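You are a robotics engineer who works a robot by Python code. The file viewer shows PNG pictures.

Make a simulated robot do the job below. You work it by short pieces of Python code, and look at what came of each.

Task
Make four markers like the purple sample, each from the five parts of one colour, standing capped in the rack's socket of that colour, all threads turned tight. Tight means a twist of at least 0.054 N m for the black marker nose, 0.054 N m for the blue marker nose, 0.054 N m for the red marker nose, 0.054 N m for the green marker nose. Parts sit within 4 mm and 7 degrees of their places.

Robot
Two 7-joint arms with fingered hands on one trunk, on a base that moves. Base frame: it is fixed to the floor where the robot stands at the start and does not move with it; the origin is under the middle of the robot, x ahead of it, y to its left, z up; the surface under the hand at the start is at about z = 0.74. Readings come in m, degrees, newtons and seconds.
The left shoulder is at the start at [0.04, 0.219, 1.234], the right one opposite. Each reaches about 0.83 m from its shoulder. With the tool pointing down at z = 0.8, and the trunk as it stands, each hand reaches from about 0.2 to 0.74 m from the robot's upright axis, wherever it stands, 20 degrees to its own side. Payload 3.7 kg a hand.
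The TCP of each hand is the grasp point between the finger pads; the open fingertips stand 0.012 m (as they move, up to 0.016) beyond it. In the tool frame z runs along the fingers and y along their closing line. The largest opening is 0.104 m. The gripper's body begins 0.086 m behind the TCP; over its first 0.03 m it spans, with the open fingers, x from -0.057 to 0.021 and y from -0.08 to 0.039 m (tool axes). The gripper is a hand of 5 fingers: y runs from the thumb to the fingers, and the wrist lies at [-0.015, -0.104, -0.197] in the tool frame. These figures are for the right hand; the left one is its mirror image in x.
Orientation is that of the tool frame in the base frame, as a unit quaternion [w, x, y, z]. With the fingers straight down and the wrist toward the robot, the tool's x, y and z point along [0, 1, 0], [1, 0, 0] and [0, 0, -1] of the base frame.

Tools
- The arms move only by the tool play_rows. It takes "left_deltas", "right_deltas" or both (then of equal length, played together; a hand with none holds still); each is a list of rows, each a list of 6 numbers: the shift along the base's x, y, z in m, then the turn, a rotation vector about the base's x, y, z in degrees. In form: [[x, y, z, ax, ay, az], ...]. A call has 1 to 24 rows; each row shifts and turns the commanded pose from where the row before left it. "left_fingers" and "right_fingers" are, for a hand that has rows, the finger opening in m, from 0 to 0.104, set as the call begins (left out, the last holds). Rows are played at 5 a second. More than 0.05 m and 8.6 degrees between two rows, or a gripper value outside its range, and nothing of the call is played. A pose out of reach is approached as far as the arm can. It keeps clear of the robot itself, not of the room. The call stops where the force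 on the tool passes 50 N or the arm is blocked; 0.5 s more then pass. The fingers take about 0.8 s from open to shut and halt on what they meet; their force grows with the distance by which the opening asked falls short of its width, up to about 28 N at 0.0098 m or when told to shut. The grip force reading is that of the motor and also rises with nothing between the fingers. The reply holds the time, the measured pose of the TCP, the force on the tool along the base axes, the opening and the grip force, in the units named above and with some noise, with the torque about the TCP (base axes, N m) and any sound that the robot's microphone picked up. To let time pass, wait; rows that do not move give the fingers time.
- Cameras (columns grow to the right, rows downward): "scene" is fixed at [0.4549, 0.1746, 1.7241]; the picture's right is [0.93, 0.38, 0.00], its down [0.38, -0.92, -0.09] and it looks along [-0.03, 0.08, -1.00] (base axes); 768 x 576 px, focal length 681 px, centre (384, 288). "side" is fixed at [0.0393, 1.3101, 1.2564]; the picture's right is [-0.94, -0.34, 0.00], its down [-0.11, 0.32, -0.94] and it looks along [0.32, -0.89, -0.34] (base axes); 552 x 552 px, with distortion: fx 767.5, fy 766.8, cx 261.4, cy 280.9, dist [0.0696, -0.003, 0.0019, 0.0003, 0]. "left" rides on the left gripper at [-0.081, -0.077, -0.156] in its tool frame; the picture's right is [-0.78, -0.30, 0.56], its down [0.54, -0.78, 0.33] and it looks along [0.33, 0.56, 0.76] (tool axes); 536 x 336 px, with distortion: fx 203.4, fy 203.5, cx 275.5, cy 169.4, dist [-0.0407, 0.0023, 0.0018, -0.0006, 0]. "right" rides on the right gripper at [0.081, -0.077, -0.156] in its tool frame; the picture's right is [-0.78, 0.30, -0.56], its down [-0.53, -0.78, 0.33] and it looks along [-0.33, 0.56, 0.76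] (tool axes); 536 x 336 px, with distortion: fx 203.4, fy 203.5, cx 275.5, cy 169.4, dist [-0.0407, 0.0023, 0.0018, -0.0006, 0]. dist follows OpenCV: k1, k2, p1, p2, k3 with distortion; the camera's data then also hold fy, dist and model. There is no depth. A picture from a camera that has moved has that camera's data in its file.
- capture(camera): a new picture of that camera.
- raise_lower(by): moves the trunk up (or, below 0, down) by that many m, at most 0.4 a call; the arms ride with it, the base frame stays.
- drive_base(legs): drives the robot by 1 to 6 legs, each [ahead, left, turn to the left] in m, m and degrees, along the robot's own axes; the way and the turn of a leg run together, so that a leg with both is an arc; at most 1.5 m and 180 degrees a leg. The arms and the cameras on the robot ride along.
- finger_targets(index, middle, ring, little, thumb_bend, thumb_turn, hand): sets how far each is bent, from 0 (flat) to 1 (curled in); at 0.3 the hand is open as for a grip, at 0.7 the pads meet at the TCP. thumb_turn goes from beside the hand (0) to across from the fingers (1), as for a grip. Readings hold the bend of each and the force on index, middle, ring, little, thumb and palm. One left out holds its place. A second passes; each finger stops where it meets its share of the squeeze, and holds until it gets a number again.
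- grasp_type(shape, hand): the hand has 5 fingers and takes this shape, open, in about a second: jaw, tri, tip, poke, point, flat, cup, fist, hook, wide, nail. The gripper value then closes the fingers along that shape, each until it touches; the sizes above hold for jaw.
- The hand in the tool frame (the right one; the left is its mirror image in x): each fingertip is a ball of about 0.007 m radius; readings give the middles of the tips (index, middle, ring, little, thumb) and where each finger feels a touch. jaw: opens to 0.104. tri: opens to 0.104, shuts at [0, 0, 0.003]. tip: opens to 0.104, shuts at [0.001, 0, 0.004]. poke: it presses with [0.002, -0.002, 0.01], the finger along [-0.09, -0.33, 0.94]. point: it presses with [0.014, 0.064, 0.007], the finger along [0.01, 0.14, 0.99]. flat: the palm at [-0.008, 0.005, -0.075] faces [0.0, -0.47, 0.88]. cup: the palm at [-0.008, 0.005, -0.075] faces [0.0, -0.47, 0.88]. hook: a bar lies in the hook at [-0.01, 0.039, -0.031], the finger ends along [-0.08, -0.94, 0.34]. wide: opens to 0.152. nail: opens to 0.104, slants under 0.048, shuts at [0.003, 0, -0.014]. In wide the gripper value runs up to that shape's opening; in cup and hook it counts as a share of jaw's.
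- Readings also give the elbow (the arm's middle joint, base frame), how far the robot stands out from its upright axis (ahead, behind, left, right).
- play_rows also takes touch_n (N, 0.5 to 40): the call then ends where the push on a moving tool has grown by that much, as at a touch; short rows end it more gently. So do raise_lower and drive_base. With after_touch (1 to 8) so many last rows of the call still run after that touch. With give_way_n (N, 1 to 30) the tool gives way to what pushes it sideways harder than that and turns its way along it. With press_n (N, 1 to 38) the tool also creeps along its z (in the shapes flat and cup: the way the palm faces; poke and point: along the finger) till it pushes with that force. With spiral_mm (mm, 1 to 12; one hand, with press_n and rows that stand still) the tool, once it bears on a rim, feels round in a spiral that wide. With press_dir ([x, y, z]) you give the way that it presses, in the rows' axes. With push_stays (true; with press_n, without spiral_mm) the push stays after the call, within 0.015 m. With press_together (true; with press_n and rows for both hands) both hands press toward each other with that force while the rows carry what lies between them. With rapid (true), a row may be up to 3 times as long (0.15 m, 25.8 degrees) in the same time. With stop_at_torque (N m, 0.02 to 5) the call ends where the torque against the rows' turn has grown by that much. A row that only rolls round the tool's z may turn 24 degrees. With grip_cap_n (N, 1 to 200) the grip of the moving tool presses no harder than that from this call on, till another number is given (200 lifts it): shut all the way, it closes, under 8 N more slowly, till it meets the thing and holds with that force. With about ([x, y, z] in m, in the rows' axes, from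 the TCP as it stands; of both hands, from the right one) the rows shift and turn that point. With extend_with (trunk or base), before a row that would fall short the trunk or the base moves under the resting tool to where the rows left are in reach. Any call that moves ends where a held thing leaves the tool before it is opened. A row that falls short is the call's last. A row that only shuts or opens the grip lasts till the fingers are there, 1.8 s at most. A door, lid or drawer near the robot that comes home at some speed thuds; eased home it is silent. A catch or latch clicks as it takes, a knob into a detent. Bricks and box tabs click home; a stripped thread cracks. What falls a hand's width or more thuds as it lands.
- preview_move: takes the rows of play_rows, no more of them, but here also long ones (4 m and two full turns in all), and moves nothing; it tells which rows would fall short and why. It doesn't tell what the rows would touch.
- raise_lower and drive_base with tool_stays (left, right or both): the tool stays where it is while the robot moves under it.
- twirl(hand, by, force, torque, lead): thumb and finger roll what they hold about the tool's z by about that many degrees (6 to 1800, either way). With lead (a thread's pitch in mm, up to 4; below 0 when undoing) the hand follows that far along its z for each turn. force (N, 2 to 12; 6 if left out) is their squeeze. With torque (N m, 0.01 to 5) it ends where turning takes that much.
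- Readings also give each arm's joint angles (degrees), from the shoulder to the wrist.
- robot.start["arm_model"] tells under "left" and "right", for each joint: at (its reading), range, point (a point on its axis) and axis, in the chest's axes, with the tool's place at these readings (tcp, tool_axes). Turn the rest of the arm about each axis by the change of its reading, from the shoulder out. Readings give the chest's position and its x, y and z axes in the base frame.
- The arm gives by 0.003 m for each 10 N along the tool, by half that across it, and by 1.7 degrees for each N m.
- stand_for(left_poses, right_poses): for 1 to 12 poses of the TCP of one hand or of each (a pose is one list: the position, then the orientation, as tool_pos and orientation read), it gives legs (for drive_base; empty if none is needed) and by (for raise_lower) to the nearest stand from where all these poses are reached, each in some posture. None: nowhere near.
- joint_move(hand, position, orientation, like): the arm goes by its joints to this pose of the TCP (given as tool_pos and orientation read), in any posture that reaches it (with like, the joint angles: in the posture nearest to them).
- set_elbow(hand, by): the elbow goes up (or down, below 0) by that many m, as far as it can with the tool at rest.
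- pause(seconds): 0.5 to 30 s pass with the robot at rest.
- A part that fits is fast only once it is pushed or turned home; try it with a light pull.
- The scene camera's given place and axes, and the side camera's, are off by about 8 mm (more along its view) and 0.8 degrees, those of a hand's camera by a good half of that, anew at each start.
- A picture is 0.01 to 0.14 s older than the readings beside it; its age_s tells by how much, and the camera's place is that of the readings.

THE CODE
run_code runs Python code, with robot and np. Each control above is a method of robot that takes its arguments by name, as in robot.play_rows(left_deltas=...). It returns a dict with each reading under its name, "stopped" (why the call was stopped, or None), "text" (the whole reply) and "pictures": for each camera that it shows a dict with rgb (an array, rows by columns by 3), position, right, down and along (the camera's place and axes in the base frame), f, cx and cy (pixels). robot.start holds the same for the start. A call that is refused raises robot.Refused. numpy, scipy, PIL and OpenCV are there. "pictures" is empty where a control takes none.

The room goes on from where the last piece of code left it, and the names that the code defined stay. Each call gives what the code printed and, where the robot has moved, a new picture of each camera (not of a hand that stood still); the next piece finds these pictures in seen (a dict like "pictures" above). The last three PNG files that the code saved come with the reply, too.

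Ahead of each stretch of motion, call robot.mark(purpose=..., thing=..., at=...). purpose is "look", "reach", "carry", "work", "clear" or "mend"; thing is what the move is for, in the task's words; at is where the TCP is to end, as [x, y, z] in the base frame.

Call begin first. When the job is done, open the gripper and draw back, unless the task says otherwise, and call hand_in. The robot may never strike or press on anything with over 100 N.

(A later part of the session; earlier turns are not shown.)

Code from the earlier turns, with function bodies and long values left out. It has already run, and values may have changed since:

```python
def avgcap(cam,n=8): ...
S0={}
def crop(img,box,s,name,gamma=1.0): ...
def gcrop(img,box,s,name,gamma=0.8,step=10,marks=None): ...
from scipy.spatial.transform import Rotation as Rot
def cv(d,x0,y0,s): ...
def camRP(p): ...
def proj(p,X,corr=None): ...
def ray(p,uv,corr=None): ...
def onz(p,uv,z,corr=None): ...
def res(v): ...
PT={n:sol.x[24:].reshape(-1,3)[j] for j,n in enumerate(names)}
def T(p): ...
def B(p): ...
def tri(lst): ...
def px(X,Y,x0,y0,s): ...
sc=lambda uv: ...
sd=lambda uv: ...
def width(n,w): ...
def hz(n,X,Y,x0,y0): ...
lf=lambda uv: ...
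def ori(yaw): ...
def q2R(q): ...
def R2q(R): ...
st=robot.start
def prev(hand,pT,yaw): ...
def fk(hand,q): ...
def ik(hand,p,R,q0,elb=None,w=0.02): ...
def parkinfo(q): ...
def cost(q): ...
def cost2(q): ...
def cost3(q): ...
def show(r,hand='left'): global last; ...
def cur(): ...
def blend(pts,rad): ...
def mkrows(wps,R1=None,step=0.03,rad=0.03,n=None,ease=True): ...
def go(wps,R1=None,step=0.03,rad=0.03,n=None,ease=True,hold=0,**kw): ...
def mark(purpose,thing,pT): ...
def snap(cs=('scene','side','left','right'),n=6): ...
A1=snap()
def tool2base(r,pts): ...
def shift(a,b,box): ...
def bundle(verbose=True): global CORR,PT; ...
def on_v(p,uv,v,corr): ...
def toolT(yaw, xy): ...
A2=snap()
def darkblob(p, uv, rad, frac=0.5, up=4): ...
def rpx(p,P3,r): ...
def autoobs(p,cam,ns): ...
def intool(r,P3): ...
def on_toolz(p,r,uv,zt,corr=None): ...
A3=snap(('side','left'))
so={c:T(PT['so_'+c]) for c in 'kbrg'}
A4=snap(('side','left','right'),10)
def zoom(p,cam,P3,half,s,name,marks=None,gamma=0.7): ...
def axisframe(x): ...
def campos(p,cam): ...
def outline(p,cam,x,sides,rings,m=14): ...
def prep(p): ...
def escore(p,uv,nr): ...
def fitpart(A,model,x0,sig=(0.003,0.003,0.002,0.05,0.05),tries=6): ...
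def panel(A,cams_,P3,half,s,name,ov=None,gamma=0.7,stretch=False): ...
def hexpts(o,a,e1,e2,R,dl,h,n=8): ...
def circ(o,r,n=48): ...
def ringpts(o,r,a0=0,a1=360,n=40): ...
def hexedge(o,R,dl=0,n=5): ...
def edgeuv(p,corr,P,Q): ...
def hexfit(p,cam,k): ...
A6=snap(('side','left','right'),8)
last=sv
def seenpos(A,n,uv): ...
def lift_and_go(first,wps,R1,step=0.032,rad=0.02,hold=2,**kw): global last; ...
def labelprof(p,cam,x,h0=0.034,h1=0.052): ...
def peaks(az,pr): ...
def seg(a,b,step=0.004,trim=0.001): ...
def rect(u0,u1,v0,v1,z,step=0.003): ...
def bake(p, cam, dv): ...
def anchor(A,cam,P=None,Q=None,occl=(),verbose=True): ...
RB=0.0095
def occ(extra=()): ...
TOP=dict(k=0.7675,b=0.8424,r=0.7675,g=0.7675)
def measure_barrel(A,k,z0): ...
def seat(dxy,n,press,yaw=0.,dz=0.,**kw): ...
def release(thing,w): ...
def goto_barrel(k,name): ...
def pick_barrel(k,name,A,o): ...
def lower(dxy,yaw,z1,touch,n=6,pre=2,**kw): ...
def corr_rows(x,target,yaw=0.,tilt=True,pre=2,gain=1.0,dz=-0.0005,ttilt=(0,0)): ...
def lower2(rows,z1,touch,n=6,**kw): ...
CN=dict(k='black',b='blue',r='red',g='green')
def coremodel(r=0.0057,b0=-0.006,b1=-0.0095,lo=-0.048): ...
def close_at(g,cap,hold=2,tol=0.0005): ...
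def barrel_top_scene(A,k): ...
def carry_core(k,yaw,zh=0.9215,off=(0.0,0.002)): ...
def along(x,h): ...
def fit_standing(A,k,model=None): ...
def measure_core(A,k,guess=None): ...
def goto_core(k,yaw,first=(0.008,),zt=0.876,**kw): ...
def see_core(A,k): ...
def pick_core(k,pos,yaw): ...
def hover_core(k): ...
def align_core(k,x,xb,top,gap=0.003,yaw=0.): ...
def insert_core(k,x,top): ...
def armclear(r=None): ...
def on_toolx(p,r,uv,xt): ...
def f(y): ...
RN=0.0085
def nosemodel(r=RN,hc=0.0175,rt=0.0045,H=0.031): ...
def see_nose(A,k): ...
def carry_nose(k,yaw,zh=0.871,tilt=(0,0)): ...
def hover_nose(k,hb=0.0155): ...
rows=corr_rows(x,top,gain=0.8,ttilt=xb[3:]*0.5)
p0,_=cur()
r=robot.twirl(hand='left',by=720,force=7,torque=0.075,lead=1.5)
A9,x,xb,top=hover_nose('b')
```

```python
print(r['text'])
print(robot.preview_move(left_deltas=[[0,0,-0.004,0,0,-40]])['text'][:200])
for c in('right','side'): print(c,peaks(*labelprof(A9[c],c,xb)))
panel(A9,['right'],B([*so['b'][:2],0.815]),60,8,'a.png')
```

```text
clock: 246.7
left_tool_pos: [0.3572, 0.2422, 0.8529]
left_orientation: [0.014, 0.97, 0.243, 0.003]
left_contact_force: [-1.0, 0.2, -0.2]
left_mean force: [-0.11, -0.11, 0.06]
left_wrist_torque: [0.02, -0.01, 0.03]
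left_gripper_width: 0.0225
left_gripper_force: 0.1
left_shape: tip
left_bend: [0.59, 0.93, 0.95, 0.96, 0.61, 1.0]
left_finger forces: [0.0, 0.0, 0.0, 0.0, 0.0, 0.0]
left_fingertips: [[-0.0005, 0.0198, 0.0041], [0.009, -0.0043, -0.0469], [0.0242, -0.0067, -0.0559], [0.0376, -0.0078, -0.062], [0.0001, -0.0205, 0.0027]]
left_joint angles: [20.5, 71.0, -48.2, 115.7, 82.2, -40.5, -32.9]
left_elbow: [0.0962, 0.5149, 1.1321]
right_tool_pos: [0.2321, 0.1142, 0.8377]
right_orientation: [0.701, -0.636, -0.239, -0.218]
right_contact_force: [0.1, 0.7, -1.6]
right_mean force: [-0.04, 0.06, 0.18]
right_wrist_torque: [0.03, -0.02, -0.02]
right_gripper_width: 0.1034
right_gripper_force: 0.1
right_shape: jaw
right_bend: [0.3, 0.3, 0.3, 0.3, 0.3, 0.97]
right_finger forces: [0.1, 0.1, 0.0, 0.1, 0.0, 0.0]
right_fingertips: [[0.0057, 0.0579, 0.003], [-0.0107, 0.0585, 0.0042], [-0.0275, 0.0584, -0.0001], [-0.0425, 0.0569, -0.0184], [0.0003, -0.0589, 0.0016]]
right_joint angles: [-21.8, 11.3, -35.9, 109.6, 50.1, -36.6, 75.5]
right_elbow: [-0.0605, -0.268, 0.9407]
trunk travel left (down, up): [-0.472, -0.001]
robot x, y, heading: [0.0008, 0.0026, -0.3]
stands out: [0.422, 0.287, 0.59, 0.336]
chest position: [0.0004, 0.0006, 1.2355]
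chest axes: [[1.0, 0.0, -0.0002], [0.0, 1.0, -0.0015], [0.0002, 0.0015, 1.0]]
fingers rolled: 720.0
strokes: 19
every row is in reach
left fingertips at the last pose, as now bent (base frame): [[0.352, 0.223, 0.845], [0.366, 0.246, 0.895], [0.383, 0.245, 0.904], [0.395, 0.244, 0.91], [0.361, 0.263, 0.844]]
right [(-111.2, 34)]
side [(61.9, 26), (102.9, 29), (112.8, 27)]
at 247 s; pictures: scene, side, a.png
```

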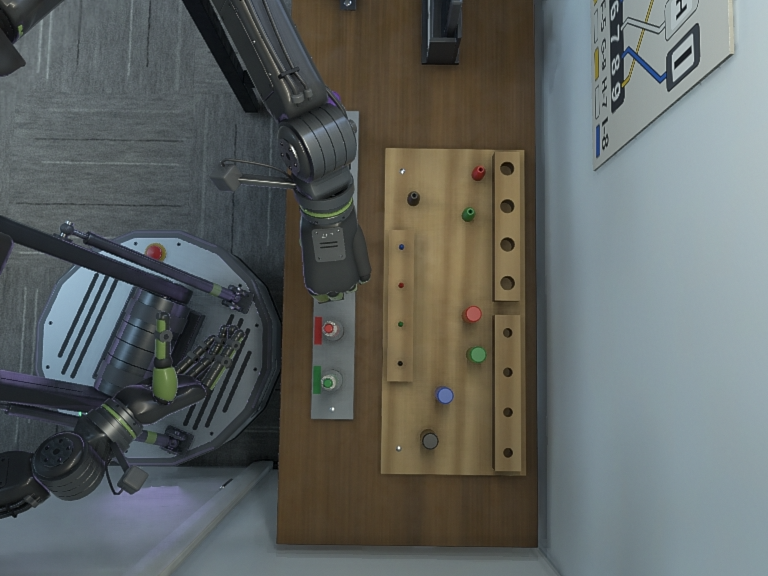

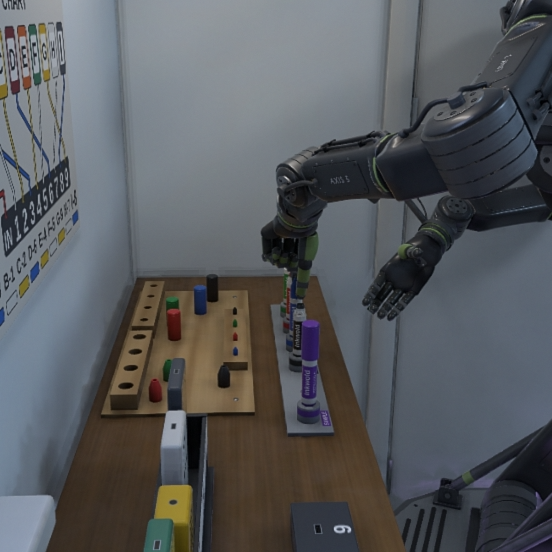

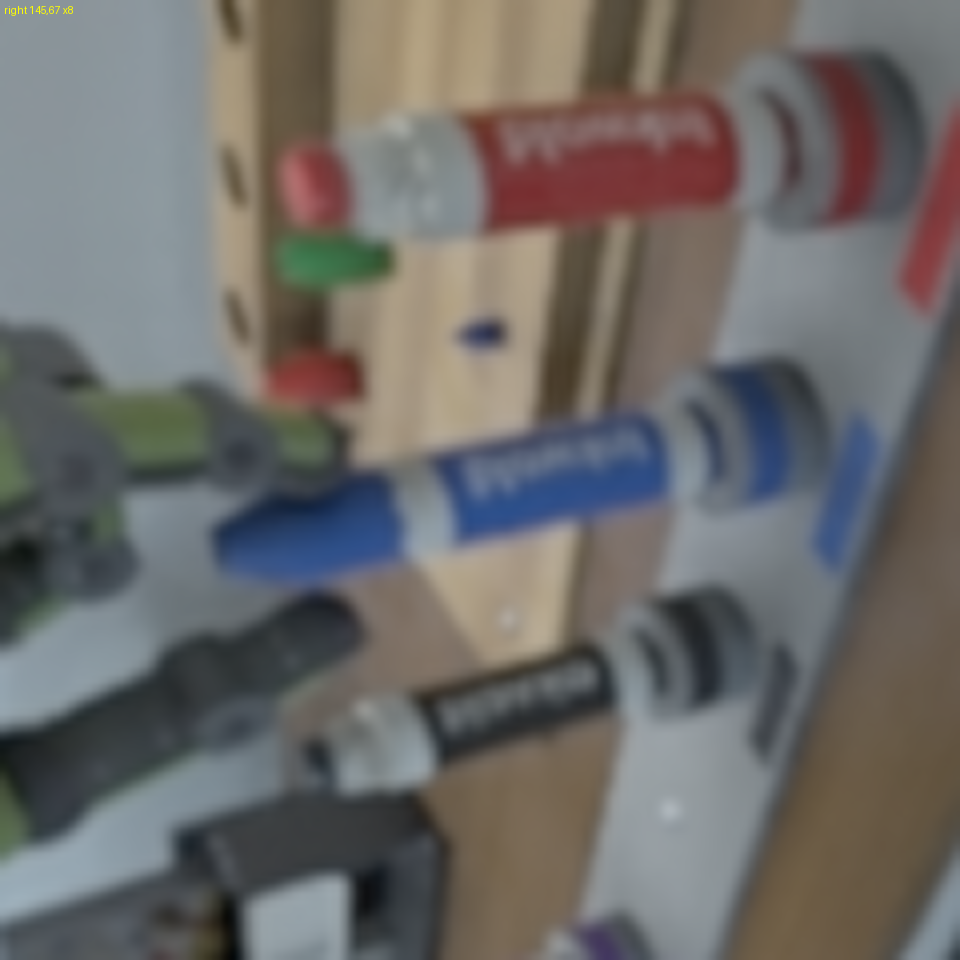

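```python
def torq(n=6):
    M=[];F=[]
    for i in range(n):
        r=robot.pause(seconds=0.5);M.append(r['left_wrist_torque']);F.append(r['left_contact_force'])
    M=np.array(M);print('torque z',M[:,2].mean().round(3),'+-',(M[:,2].std()/np.sqrt(n-1)).round(3),M[:,2],'F',np.mean(F,0).round(2));show(r);return M[:,2].mean()
p0,_=cur();mark('work','blue marker nose',p0-[0,0,0.0045])
r=robot.play_rows(left_deltas=[[0,0,-0.0045,0,0,0],[0.]*6]);show(r)
r=robot.play_rows(left_deltas=[[0.]*6]*3,left_fingers=0.0,grip_cap_n=14);show(r);print(r['left_fingertips'])
r=robot.play_rows(left_deltas=[[0,0,0,0,0,-2.]]*15,stop_at_torque=0.08);show(r);print(r['left_fingertips'])
m=torq(5)
```

```text
t 247.2 stop None | T [0.4215 0.0935 0.8478] rot(uvz) [ -1.2  -1.4 -83.5] F [-0.7  1.   0.6] M [ 0.006 -0.013 -0.04 ] w 0.0225 g 0.0 ff [0.1, 0.0, 0.0, 0.1, 0.1, 0.0]
   >> left joints allow a turn about the tool's z of: [180.0, -120.0]
t 248.9 stop None | T [0.4212 0.0932 0.8477] rot(uvz) [ -1.3  -1.4 -83.5] F [0.5 0.5 0.8] M [-0.013 -0.006  0.   ] w 0.0093 g 12.9 ff [11.3, 0.1, 0.1, 0.1, 11.1, 0.0]
   >> left joints allow a turn about the tool's z of: [180.0, -120.0]
[[-0.0013, 0.0107, 0.004], [0.0091, -0.0033, -0.0557], [0.0243, -0.006, -0.0647], [0.037, -0.0056, -0.0686], [0.0, -0.0145, 0.0029]]
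t 250.7 stop stopped in row 7 (left hand): the held thing left the tool; the commanded pose is now the measured one | T [0.4152 0.0942 0.8478] rot(uvz) [ -1.5  -1.  -93.8] F [-2.   1.8  0.7] M [0.03  0.021 0.01 ] w 0.0005 g 13.9 ff [0.1, 0.0, 0.0, 0.1, 0.0, 0.0]
   >> left joints allow a turn about the tool's z of: [170.0, -130.0]
   >> stopped in row 7 (left hand): the held thing left the tool; the commanded pose is now the measured one
[[-0.0021, 0.0006, 0.0027], [0.0087, -0.0031, -0.0517], [0.026, -0.0073, -0.0603], [0.0365, -0.0073, -0.0656], [0.0, -0.0068, 0.0017]]
torque z 0.02 +- 0.004 [0.03 0.01 0.01 0.02 0.03] F [-4.22  0.78  0.14]
t 253.2 stop None | T [0.4163 0.0946 0.8478] rot(uvz) [ -1.6  -0.9 -93.8] F [-3.5  2.   0.5] M [ 0.032 -0.002  0.03 ] w 0.0007 g 14.4 ff [0.1, 0.1, 0.0, 0.0, 0.0, 0.1]
at 253 s; pictures: scene, left, side
```

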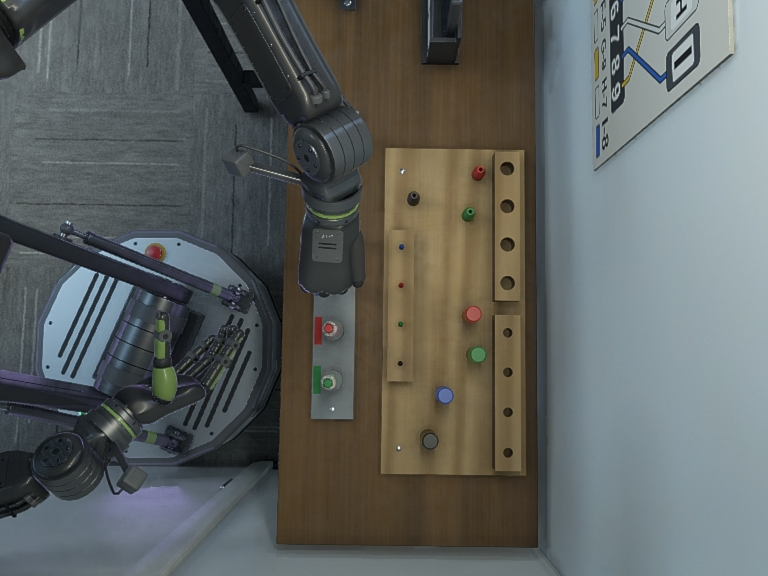

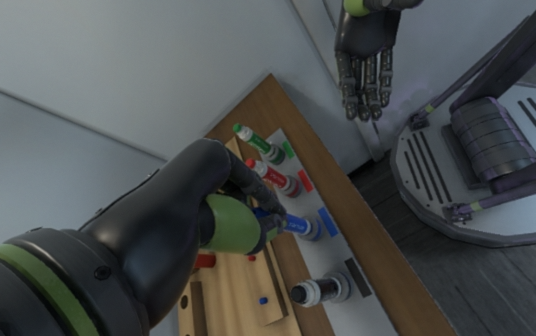

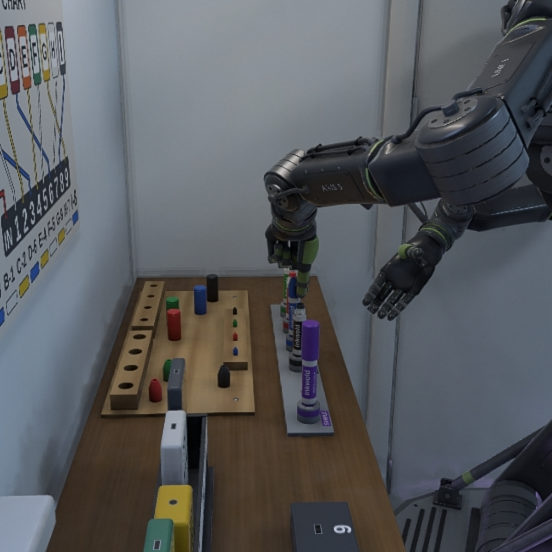

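```python
mark('mend','blue marker nose',[0.423,0.093,0.849])
r=robot.play_rows(left_deltas=[[0.]*6],left_fingers=0.034);show(r)
p0,_=cur()
r=lift_and_go([0.010,0.012],[[0.4225,0.0935,0.882]],ori(10),hold=0)
r=robot.grasp_type(shape='tri',hand='left');show(r);print(r['left_joint angles'],T(r['left_elbow']))
A=snap(('side','left','right'),10)
for c in('left','right'): anchor(A,c,occl=occ())
MA={'side':([(0.070,RB,0.084,RB),(0.086,RN,0.102,RN),(0.104,0.008,0.115,0.0048)],[(0.077,RB,-60,60),(0.085,RN,-60,60)]),
    'right':([(0.032,RB,0.084,RB),(0.086,RN,0.102,RN),(0.104,0.008,0.115,0.0048)],[(0.023,RB,-60,60),(0.031,RB,-60,60),(0.077,RB,-60,60),(0.085,RN,-60,60)]),
    'left':([(0.031,RB,0.075,RB),(0.086,RN,0.102,RN)],[(0.031,RB,-60,60),(0.077,RB,-60,60),(0.085,RN,-60,60),(0.116,0.0027,-180,180)])}
xb=fit_standing(A,'b',MA)
ov={c:[((255,255,0),outline(A[c],c,xb,*MA[c])[0])] for c in MA}
panel(A,['side','left','right'],B(along(xb,0.085)),34,8,'a.png',ov)
```

```text
t 255.9 stop None | T [0.415  0.0956 0.8498] rot(uvz) [ -1.6  -0.9 -93.8] F [ 1.2  0.2 -0.1] M [ 0.002  0.032 -0.02 ] w 0.0347 g 0.1 ff [0.0, 0.1, 0.1, 0.0, 0.0, 0.0]
   >> left joints allow a turn about the tool's z of: [170.0, -130.0]
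t 261.1 stop None | T [0.4246 0.0926 0.8804] rot(uvz) [ 0.4  0.  10.1] F [-0.7  0.2  0.5] M [0.007 0.019 0.06 ] w 0.0347 g 0.0 ff [0.0, 0.1, 0.0, 0.0, 0.0, 0.0]
   >> left joints allow a turn about the tool's z of: [280.0, -10.0]
t 262.0 stop None | T [0.4246 0.0926 0.8805] rot(uvz) [ 0.4  0.  10.1] F [-0.1  0.4 -0.2] M [-0.015 -0.037  0.01 ] w 0.1007 g 0.1 ff [0.0, 0.0, 0.0, 0.0, 0.0, 0.0]
[11.0, 44.0, -38.8, 134.2, 4.6, -103.4, 78.7] [0.2529 0.3629 1.0058]
anchor left 486 d mm [ 0.   -1.38 -0.15] deg [-0.11  0.01 -0.03]
anchor right 588 d mm [0.5  0.13 0.28] deg [-0.01 -0.02 -0.03]
barrel foot [0.29 0.28 0.48] top [-0.46  0.06  0.38] tilt [-0.45 -0.14]
at 262 s; pictures: scene, left, side, a.png
```

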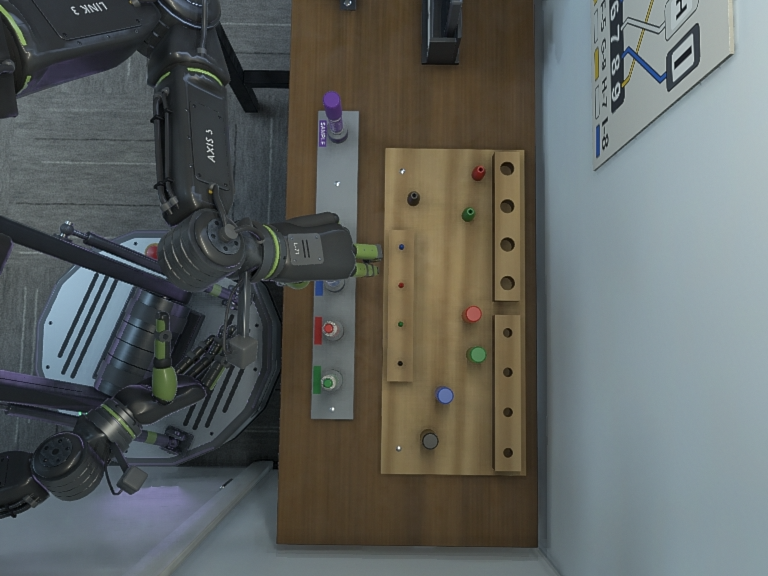

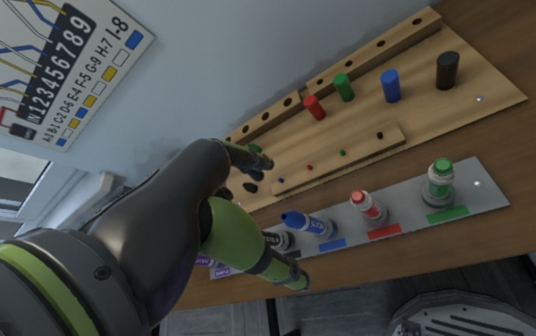

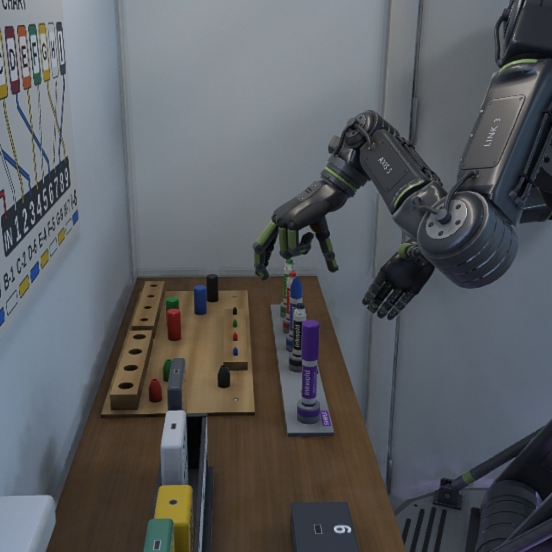

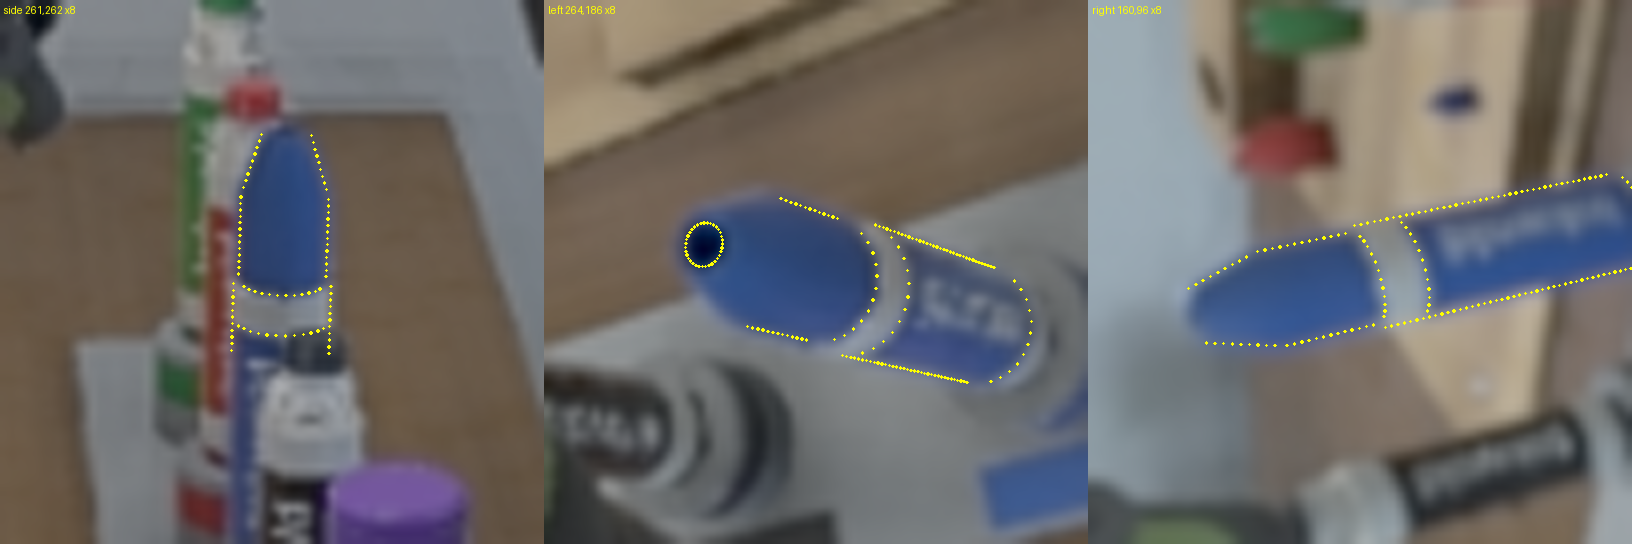

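```python
ax=along(xb,0.095);g=ax-toolT(10,(-0.0007,0.0007));g[2]=0.8478
mark('work','blue marker nose',g)
r=go([g],ori(10),n=5,left_fingers=0.03);print(g)
r=close_at(g,14,hold=5)
r=robot.play_rows(left_deltas=[[0,0,0,0,0,-2.]]*20,stop_at_torque=0.08);show(r);print(r['left_fingertips'])
m=torq(4)
A=snap(('side','left','right'),6)
panel(A,['side','left','right'],B(along(xb,0.085)),34,8,'a.png')
```

```text
t 263.5 stop None | T [0.4228 0.0924 0.8482] rot(uvz) [-0.2  0.  10.1] F [ 0.3 -0.   0.6] M [0.   0.   0.01] w 0.0303 g 0.1 ff [0.1, 0.0, 0.0, 0.1, 0.0, 0.0]
   >> left joints allow a turn about the tool's z of: [270.0, -20.0]
[0.4218 0.0934 0.8478]
t 265.2 stop None | T [0.4221 0.0935 0.8485] rot(uvz) [-0.2 -0.1 10.1] F [ 0.3 -0.4  0.1] M [-0.007 -0.019 -0.01 ] w 0.0117 g 9.8 ff [4.7, 5.2, 0.0, 0.1, 10.5, 0.1]
   >> left joints allow a turn about the tool's z of: [270.0, -20.0]
[[-0.0082, 0.011, 0.0037], [0.0093, 0.0116, 0.0029], [0.0255, -0.0068, -0.0615], [0.0354, -0.0073, -0.0667], [-0.0017, -0.0128, 0.0025]]
t 269.1 stop stopped in row 9 (left hand): the torque grew by the amount asked; the commanded pose is now the measured one | T [0.4218 0.094  0.8481] rot(uvz) [-0.1 -0.1 -6.5] F [ 1.7  0.4 -0.9] M [-0.005 -0.041  0.1  ] w 0.0117 g 13.7 ff [6.9, 9.4, 0.0, 0.0, 11.2, 0.0]
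   >> left joints allow a turn about the tool's z of: [260.0, -40.0]
   >> stopped in row 9 (left hand): the torque grew by the amount asked; the commanded pose is now the measured one
[[-0.009, 0.0121, 0.0042], [0.0093, 0.0116, 0.0029], [0.0257, -0.0046, -0.0667], [0.037, -0.0059, -0.0701], [-0.0011, -0.0119, 0.0029]]
torque z 0.112 +- 0.009 [0.12 0.11 0.09 0.13] F [1.12 1.72 0.28]
t 271.1 stop None | T [0.4219 0.094  0.8481] rot(uvz) [-0.1 -0.1 -6.5] F [1.7 0.8 0.3] M [ 0.024 -0.02   0.13 ] w 0.0117 g 13.9 ff [6.6, 9.6, 0.0, 0.1, 10.9, 0.1]
at 271 s; pictures: scene, left, side, a.png
```

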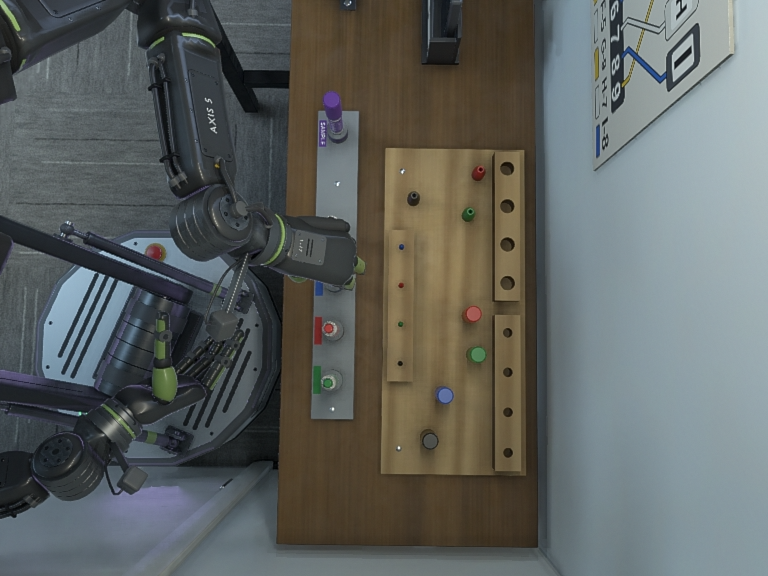

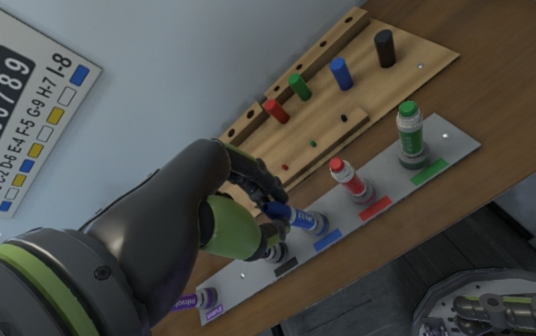

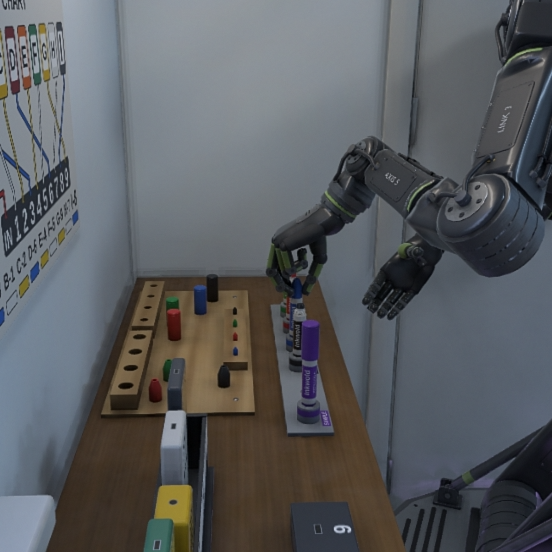

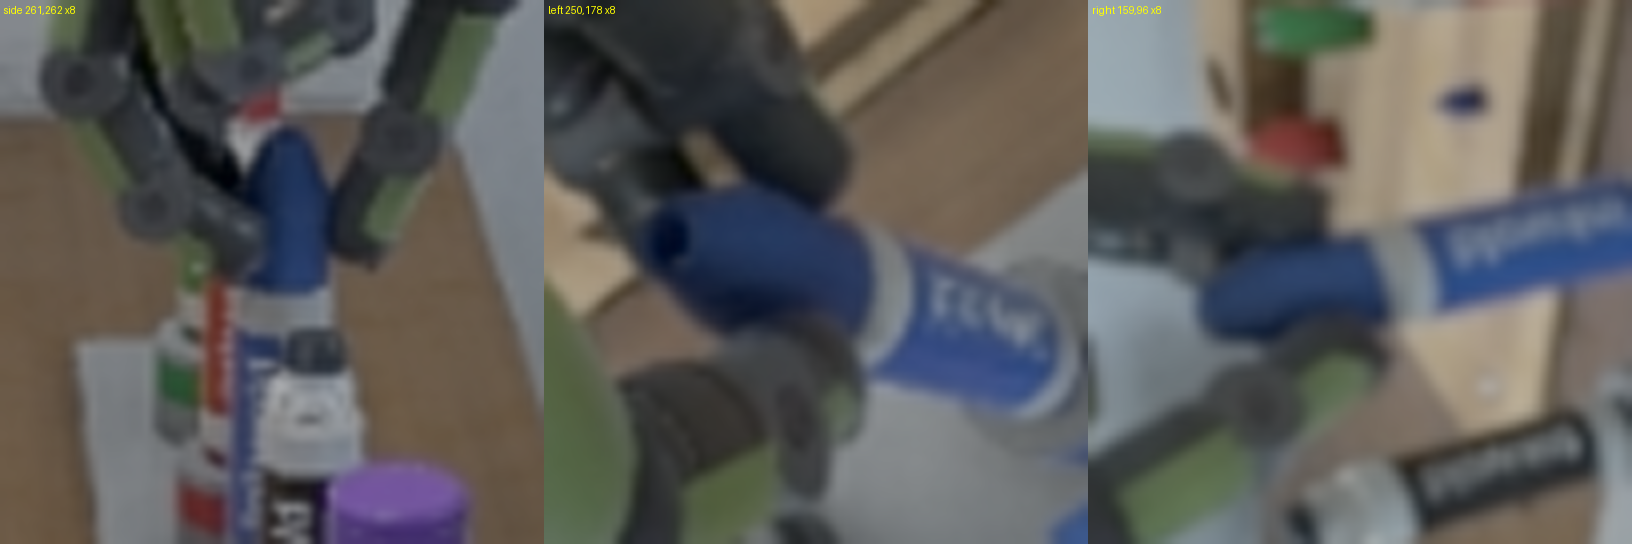

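```python
release('blue marker nose',0.032);TOP['b']=0.8645
def goto_nose(k,yaw,shape=None,zt=0.892):
    g=T(PT['no_'+k])+[0,0.0012,0];p0,_=cur();g[2]=0.760
    mark('reach',CN[k]+' marker nose',g)
    d=(p0-g)*[1,1,0];d/=np.linalg.norm(d)
    if shape:
        r=lift_and_go([0.010,0.014],[[p0[0]+0.002,p0[1],zt],g+d*0.04+[0,0,0.11],g+[0,0,0.055]],ori(yaw),rad=0.03,hold=0)
        r=robot.grasp_type(shape=shape,hand='left');show(r)
        r=go([g+[0,0,0.026]],ori(yaw),n=4,hold=2,left_fingers=0.031)
    else:
        r=lift_and_go([0.010,0.014],[[p0[0]+0.002,p0[1],zt],g+d*0.04+[0,0,0.11],g+[0,0,0.05],g+[0,0,0.027]],ori(yaw),rad=0.03,hold=2,left_fingers=0.031)
    print(r['left_fingertips'],r['left_joint angles']);armclear()
goto_nose('k',-8,'tip')
A7=snap(('side','left'))
pos=see_nose(A7,'k')
```

```text
t 273.2 stop None | T [0.4219 0.0933 0.8517] rot(uvz) [-0.2 -0.1 -6.6] F [-0.4 -0.3 -0.5] M [ 0.013  0.006 -0.03 ] w 0.033 g 0.0 ff [0.0, 0.0, 0.0, 0.0, 0.0, 0.0]
   >> left joints allow a turn about the tool's z of: [260.0, -40.0]
t 276.3 stop None | T [0.5343 0.2167 0.8146] rot(uvz) [ 0.2  0.4 -8.2] F [ 0.1 -0.5  0.1] M [-0.011 -0.028 -0.02 ] w 0.033 g 0.0 ff [0.0, 0.1, 0.0, 0.1, 0.0, 0.0]
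   >> left joints allow a turn about the tool's z of: [30.0, -130.0]
t 277.2 stop None | T [0.5369 0.2181 0.8149] rot(uvz) [ 0.2  0.4 -8.2] F [ 0.2 -0.2 -0.1] M [-0.033 -0.03   0.03 ] w 0.0974 g 0.2 ff [0.0, 0.1, 0.0, 0.1, 0.1, 0.1]
t 278.9 stop None | T [0.5341 0.2152 0.7852] rot(uvz) [ 0.2 -0.3 -7.6] F [-0.5  0.3  0.1] M [-0.007 -0.019  0.   ] w 0.0293 g 0.0 ff [0.1, 0.0, 0.0, 0.0, 0.1, 0.1]
   >> left joints allow a turn about the tool's z of: [30.0, -100.0]
[[-0.0014, 0.0204, 0.0032], [0.008, -0.0041, -0.0468], [0.025, -0.007, -0.0556], [0.0364, -0.0086, -0.0618], [0.0002, -0.024, 0.0032]] [1.5, 63.3, -31.0, 104.5, 21.6, -47.8, 59.5]
forearm axis to tops [('samp', 0.121), ('k', 0.154), ('b', 0.19), ('r', 0.256), ('g', 0.319)]
nose seen at [-0.3   0.27]
at 279 s; pictures: scene, left, side, b.png
```

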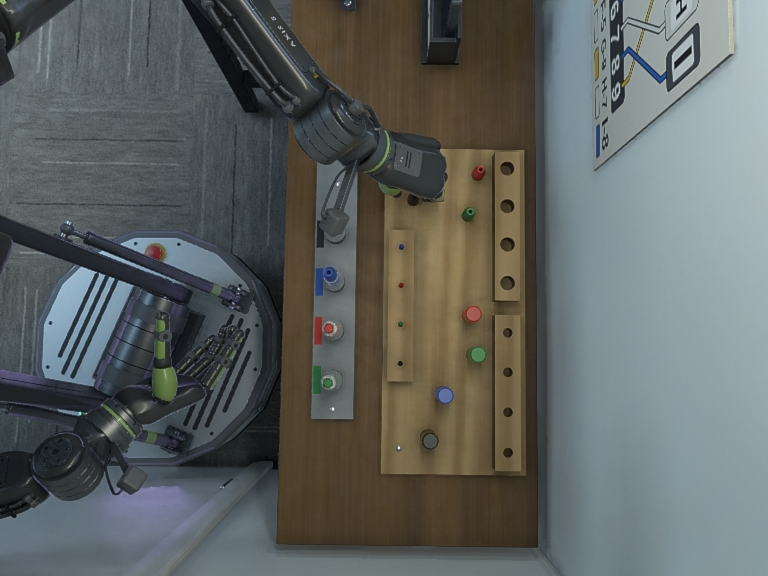

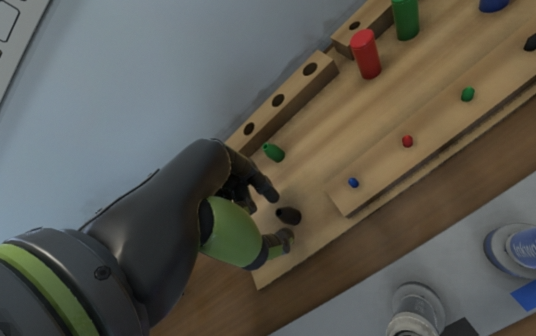

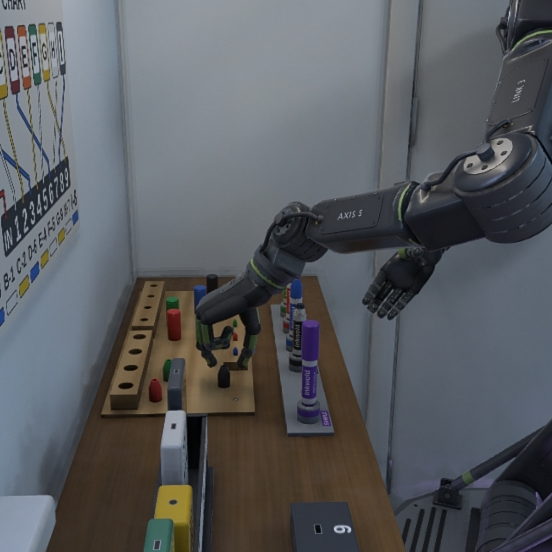

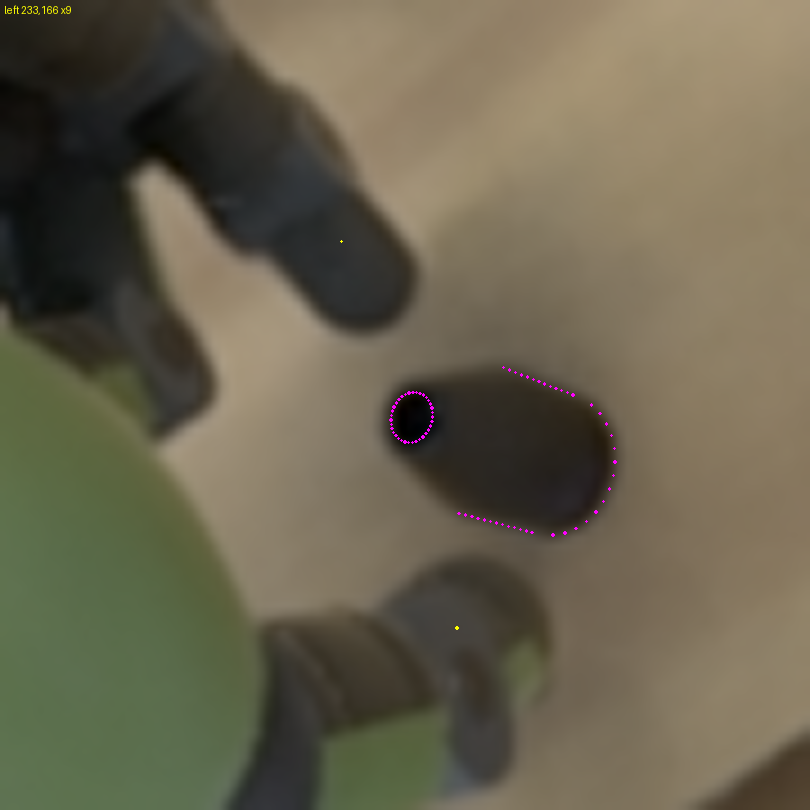

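```python
RtL=q2R(st['left_orientation']).as_matrix();RcL,tcL=camRP(S0['left'])
def mount(r,p):
    Rt=q2R(r['left_orientation']).as_matrix();Rc,tc=camRP(p);return Rot.from_matrix(Rt.T@Rc),Rt.T@(tc-np.array(r['left_tool_pos']))
ms=[mount(a['r'],a.get('left_raw',a['left'])) for a in (A1,A2,A3,A4,A6,A9,A7)]+[mount(st,S0['left'])]
for m in ms: print(m[1]*1000,np.degrees((m[0]*ms[-1][0].inv()).as_rotvec()).round(2))
MR=Rot.from_quat(np.array([m[0].as_quat() for m in ms[:6]+ms[7:]])).mean();MT=np.median([m[1] for m in ms],0)
def fresh(p=None):
    global last
    if p is None: p=robot.capture(camera='left')['pictures']['left']
    Rc,tc=camRP(p);Rt=Rot.from_matrix(Rc)*MR.inv();pos=tc-Rt.apply(MT)
    d=T(pos-np.array(last['left_tool_pos']))*1000
    if np.abs(d).max()>0.5: print('settled by mm',d.round(1))
    last=dict(last);last['left_tool_pos']=[float(v) for v in pos];last['left_orientation']=[float(v) for v in R2q(Rt)]
def snap(cs=('scene','side','left','right'),n=6):
    d={c:avgcap(c,n)[0] for c in cs}
    if 'left' in d: fresh(d['left'])
    d['r']=last;return d
fresh();print(cur()[0])
```

```text
[ -81.6189  -77.2169 -155.1934] [-0.08  0.07 -0.1 ]
[ -80.8348  -76.9217 -156.2919] [-0.15 -0.1  -0.21]
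[ -80.7689  -76.9969 -156.2918] [-0.18 -0.11 -0.23]
[ -80.6623  -78.3138 -155.0295] [-0.03 -0.2  -0.07]
[ -79.9988  -75.3084 -155.0796] [ 0.01  0.01 -0.13]
[ -81.6766  -78.7534 -154.9366] [-0.23  0.01 -0.  ]
[ -80.9224  -77.6657 -153.2688] [ 0.01 -0.14 -0.07]
[ -80.5092  -77.0955 -154.3953] [0. 0. 0.]
settled by mm [-0.8 -0.3 -2.1]
[0.5334 0.2149 0.7831]
at 279 s; pictures: none, as the robot has not moved
```

```python
A7['r']=last
print(on_toolz(A7['left'],last,px(361,277,233,166,9),0.0038),on_toolz(A7['left'],last,px(483,626,233,166,9),0.003))
PINCH=np.array([0.0003,-0.0005])
def pinch_nose(k,pos,yaw):
    g=pos-toolT(yaw,PINCH);g[2]=0.7595
    r=go([g],ori(yaw),n=4,hold=1);print(g)
    A=snap(('left',),6);pos=see_nose(A,k);g=pos-toolT(yaw,PINCH);p0,_=cur();print('error mm',((g-p0)*1000).round(1)[:2],'z',p0[2])
    r=close_at(g,7,hold=5,tol=0.0007);return r
r=pinch_nose('k',pos,-8)
A8=snap(('side','left'))
panel(A8,['side','left'],PT['no_k']-[0,0,0.012],30,9,'a.png')
```

```text
[-0.0004  0.0175  0.0038] [-0.0013 -0.0237  0.003 ]
t 280.1 stop None | T [0.5351 0.2145 0.7599] rot(uvz) [ 0.2 -0.  -8.2] F [-0.5  0.7 -0.4] M [0.013 0.006 0.01 ] w 0.0304 g 0.0 ff [0.0, 0.0, 0.0, 0.0, 0.0, 0.0]
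   >> left joints allow a turn about the tool's z of: [30.0, -200.0]
[0.5353 0.2153 0.7595]
settled by mm [0.4 1.  2.1]
nose seen at [0.41 1.87]
error mm [0.5 1.4] z 0.7619816056423379
t 281.8 stop None | T [0.5373 0.2173 0.7608] rot(uvz) [ 0.2 -0.  -8.2] F [-0.6 -0.7  0.1] M [-0.009  0.004  0.   ] w 0.0157 g 6.9 ff [6.2, 0.0, 0.1, 0.0, 6.3, 0.0]
   >> left joints allow a turn about the tool's z of: [30.0, -200.0]
[[-0.0002, 0.0133, 0.0027], [0.0082, -0.0036, -0.0538], [0.0243, -0.0072, -0.0607], [0.0362, -0.0082, -0.0671], [0.0004, -0.015, 0.003]]
settled by mm [-0.4 -1.1  0.1]
at 282 s; pictures: scene, left, side, b.png, a.png
```

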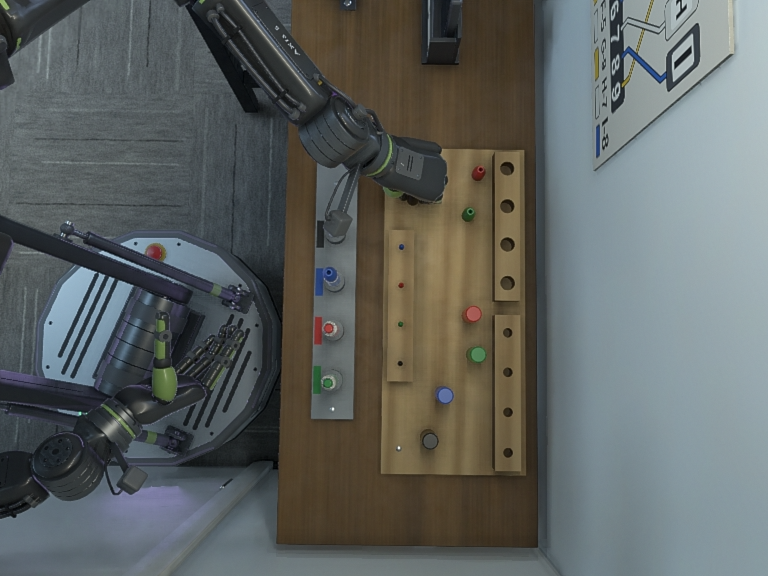

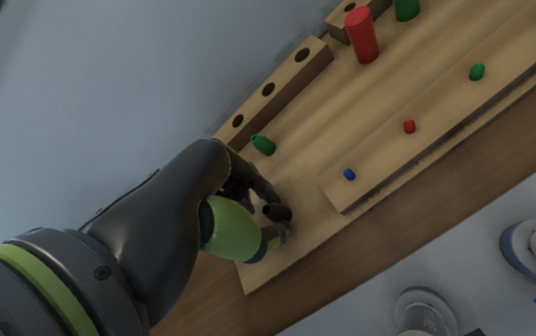

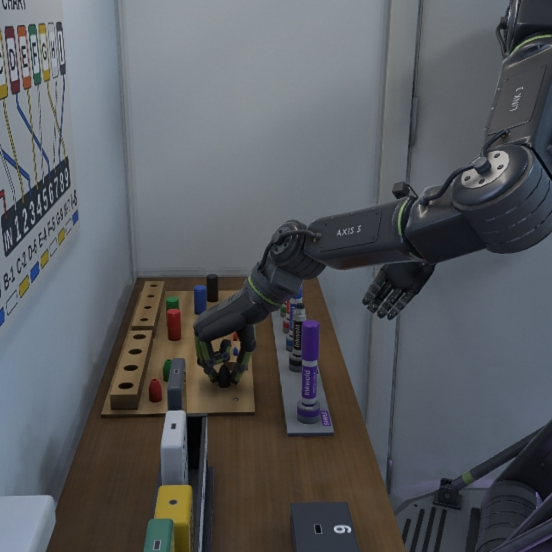

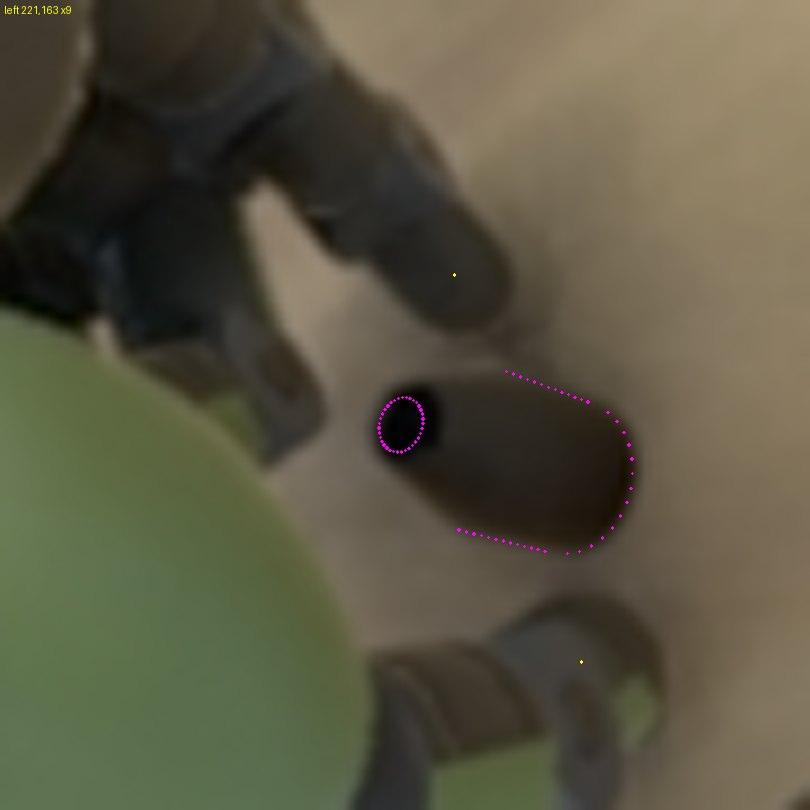

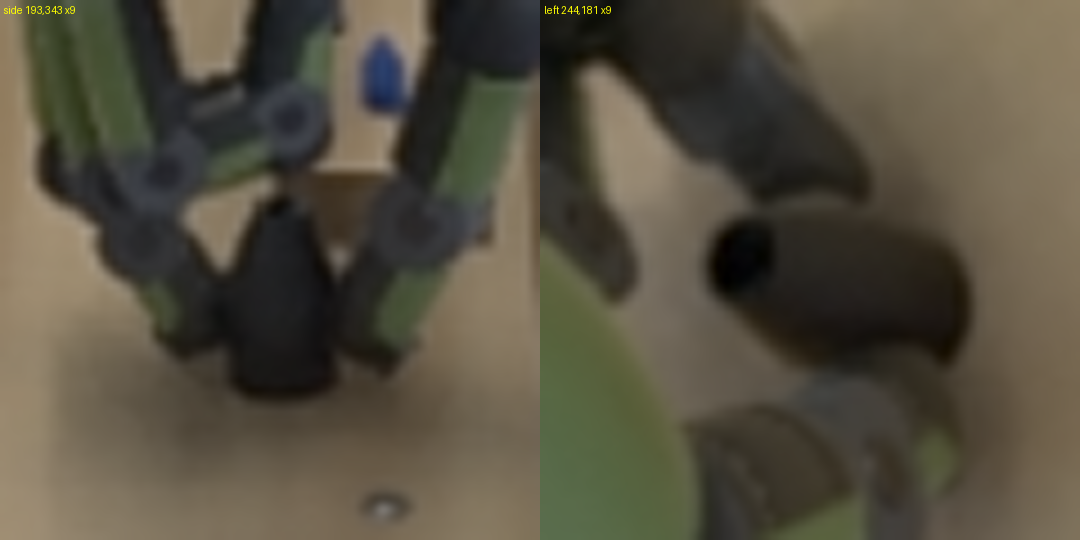

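```python
carry_nose('k',-8)
A9,x,xb,top=hover_nose('k')
```

```text
t 284.3 stop None | T [0.4193 0.1644 0.8722] rot(uvz) [-0.4  0.2 -8.2] F [-0.4  0.1 -0.6] M [0.002 0.032 0.03 ] w 0.0147 g 6.8 ff [6.2, 0.0, 0.0, 0.0, 6.3, 0.0]
   >> left joints allow a turn about the tool's z of: [40.0, -50.0]
[[-0.0008, 0.0132, 0.0044], [0.0084, -0.0033, -0.059], [0.0249, -0.0055, -0.0653], [0.0372, -0.0059, -0.0714], [0.0004, -0.015, 0.003]] [-7.4, 73.2, -28.5, 137.6, 15.1, -68.6, 78.0]
settled by mm [0.1 0.5 0.8]
anchor left 612 d mm [-0.2  -0.92 -0.67] deg [-0.1   0.03 -0.06]
anchor right 588 d mm [ 0.36 -0.01  0.46] deg [-0.01 -0.01 -0.02]
barrel foot [0.37 0.32 0.83] top [-0.43  0.45  0.73] tilt [-0.48  0.08]
nose bottom - neck top mm [-5.06 -2.33 14.14] tilt [0.6  6.44] in tool [-2.8517 -1.3517  4.8003]
at 284 s; pictures: scene, left, side, a.png
```

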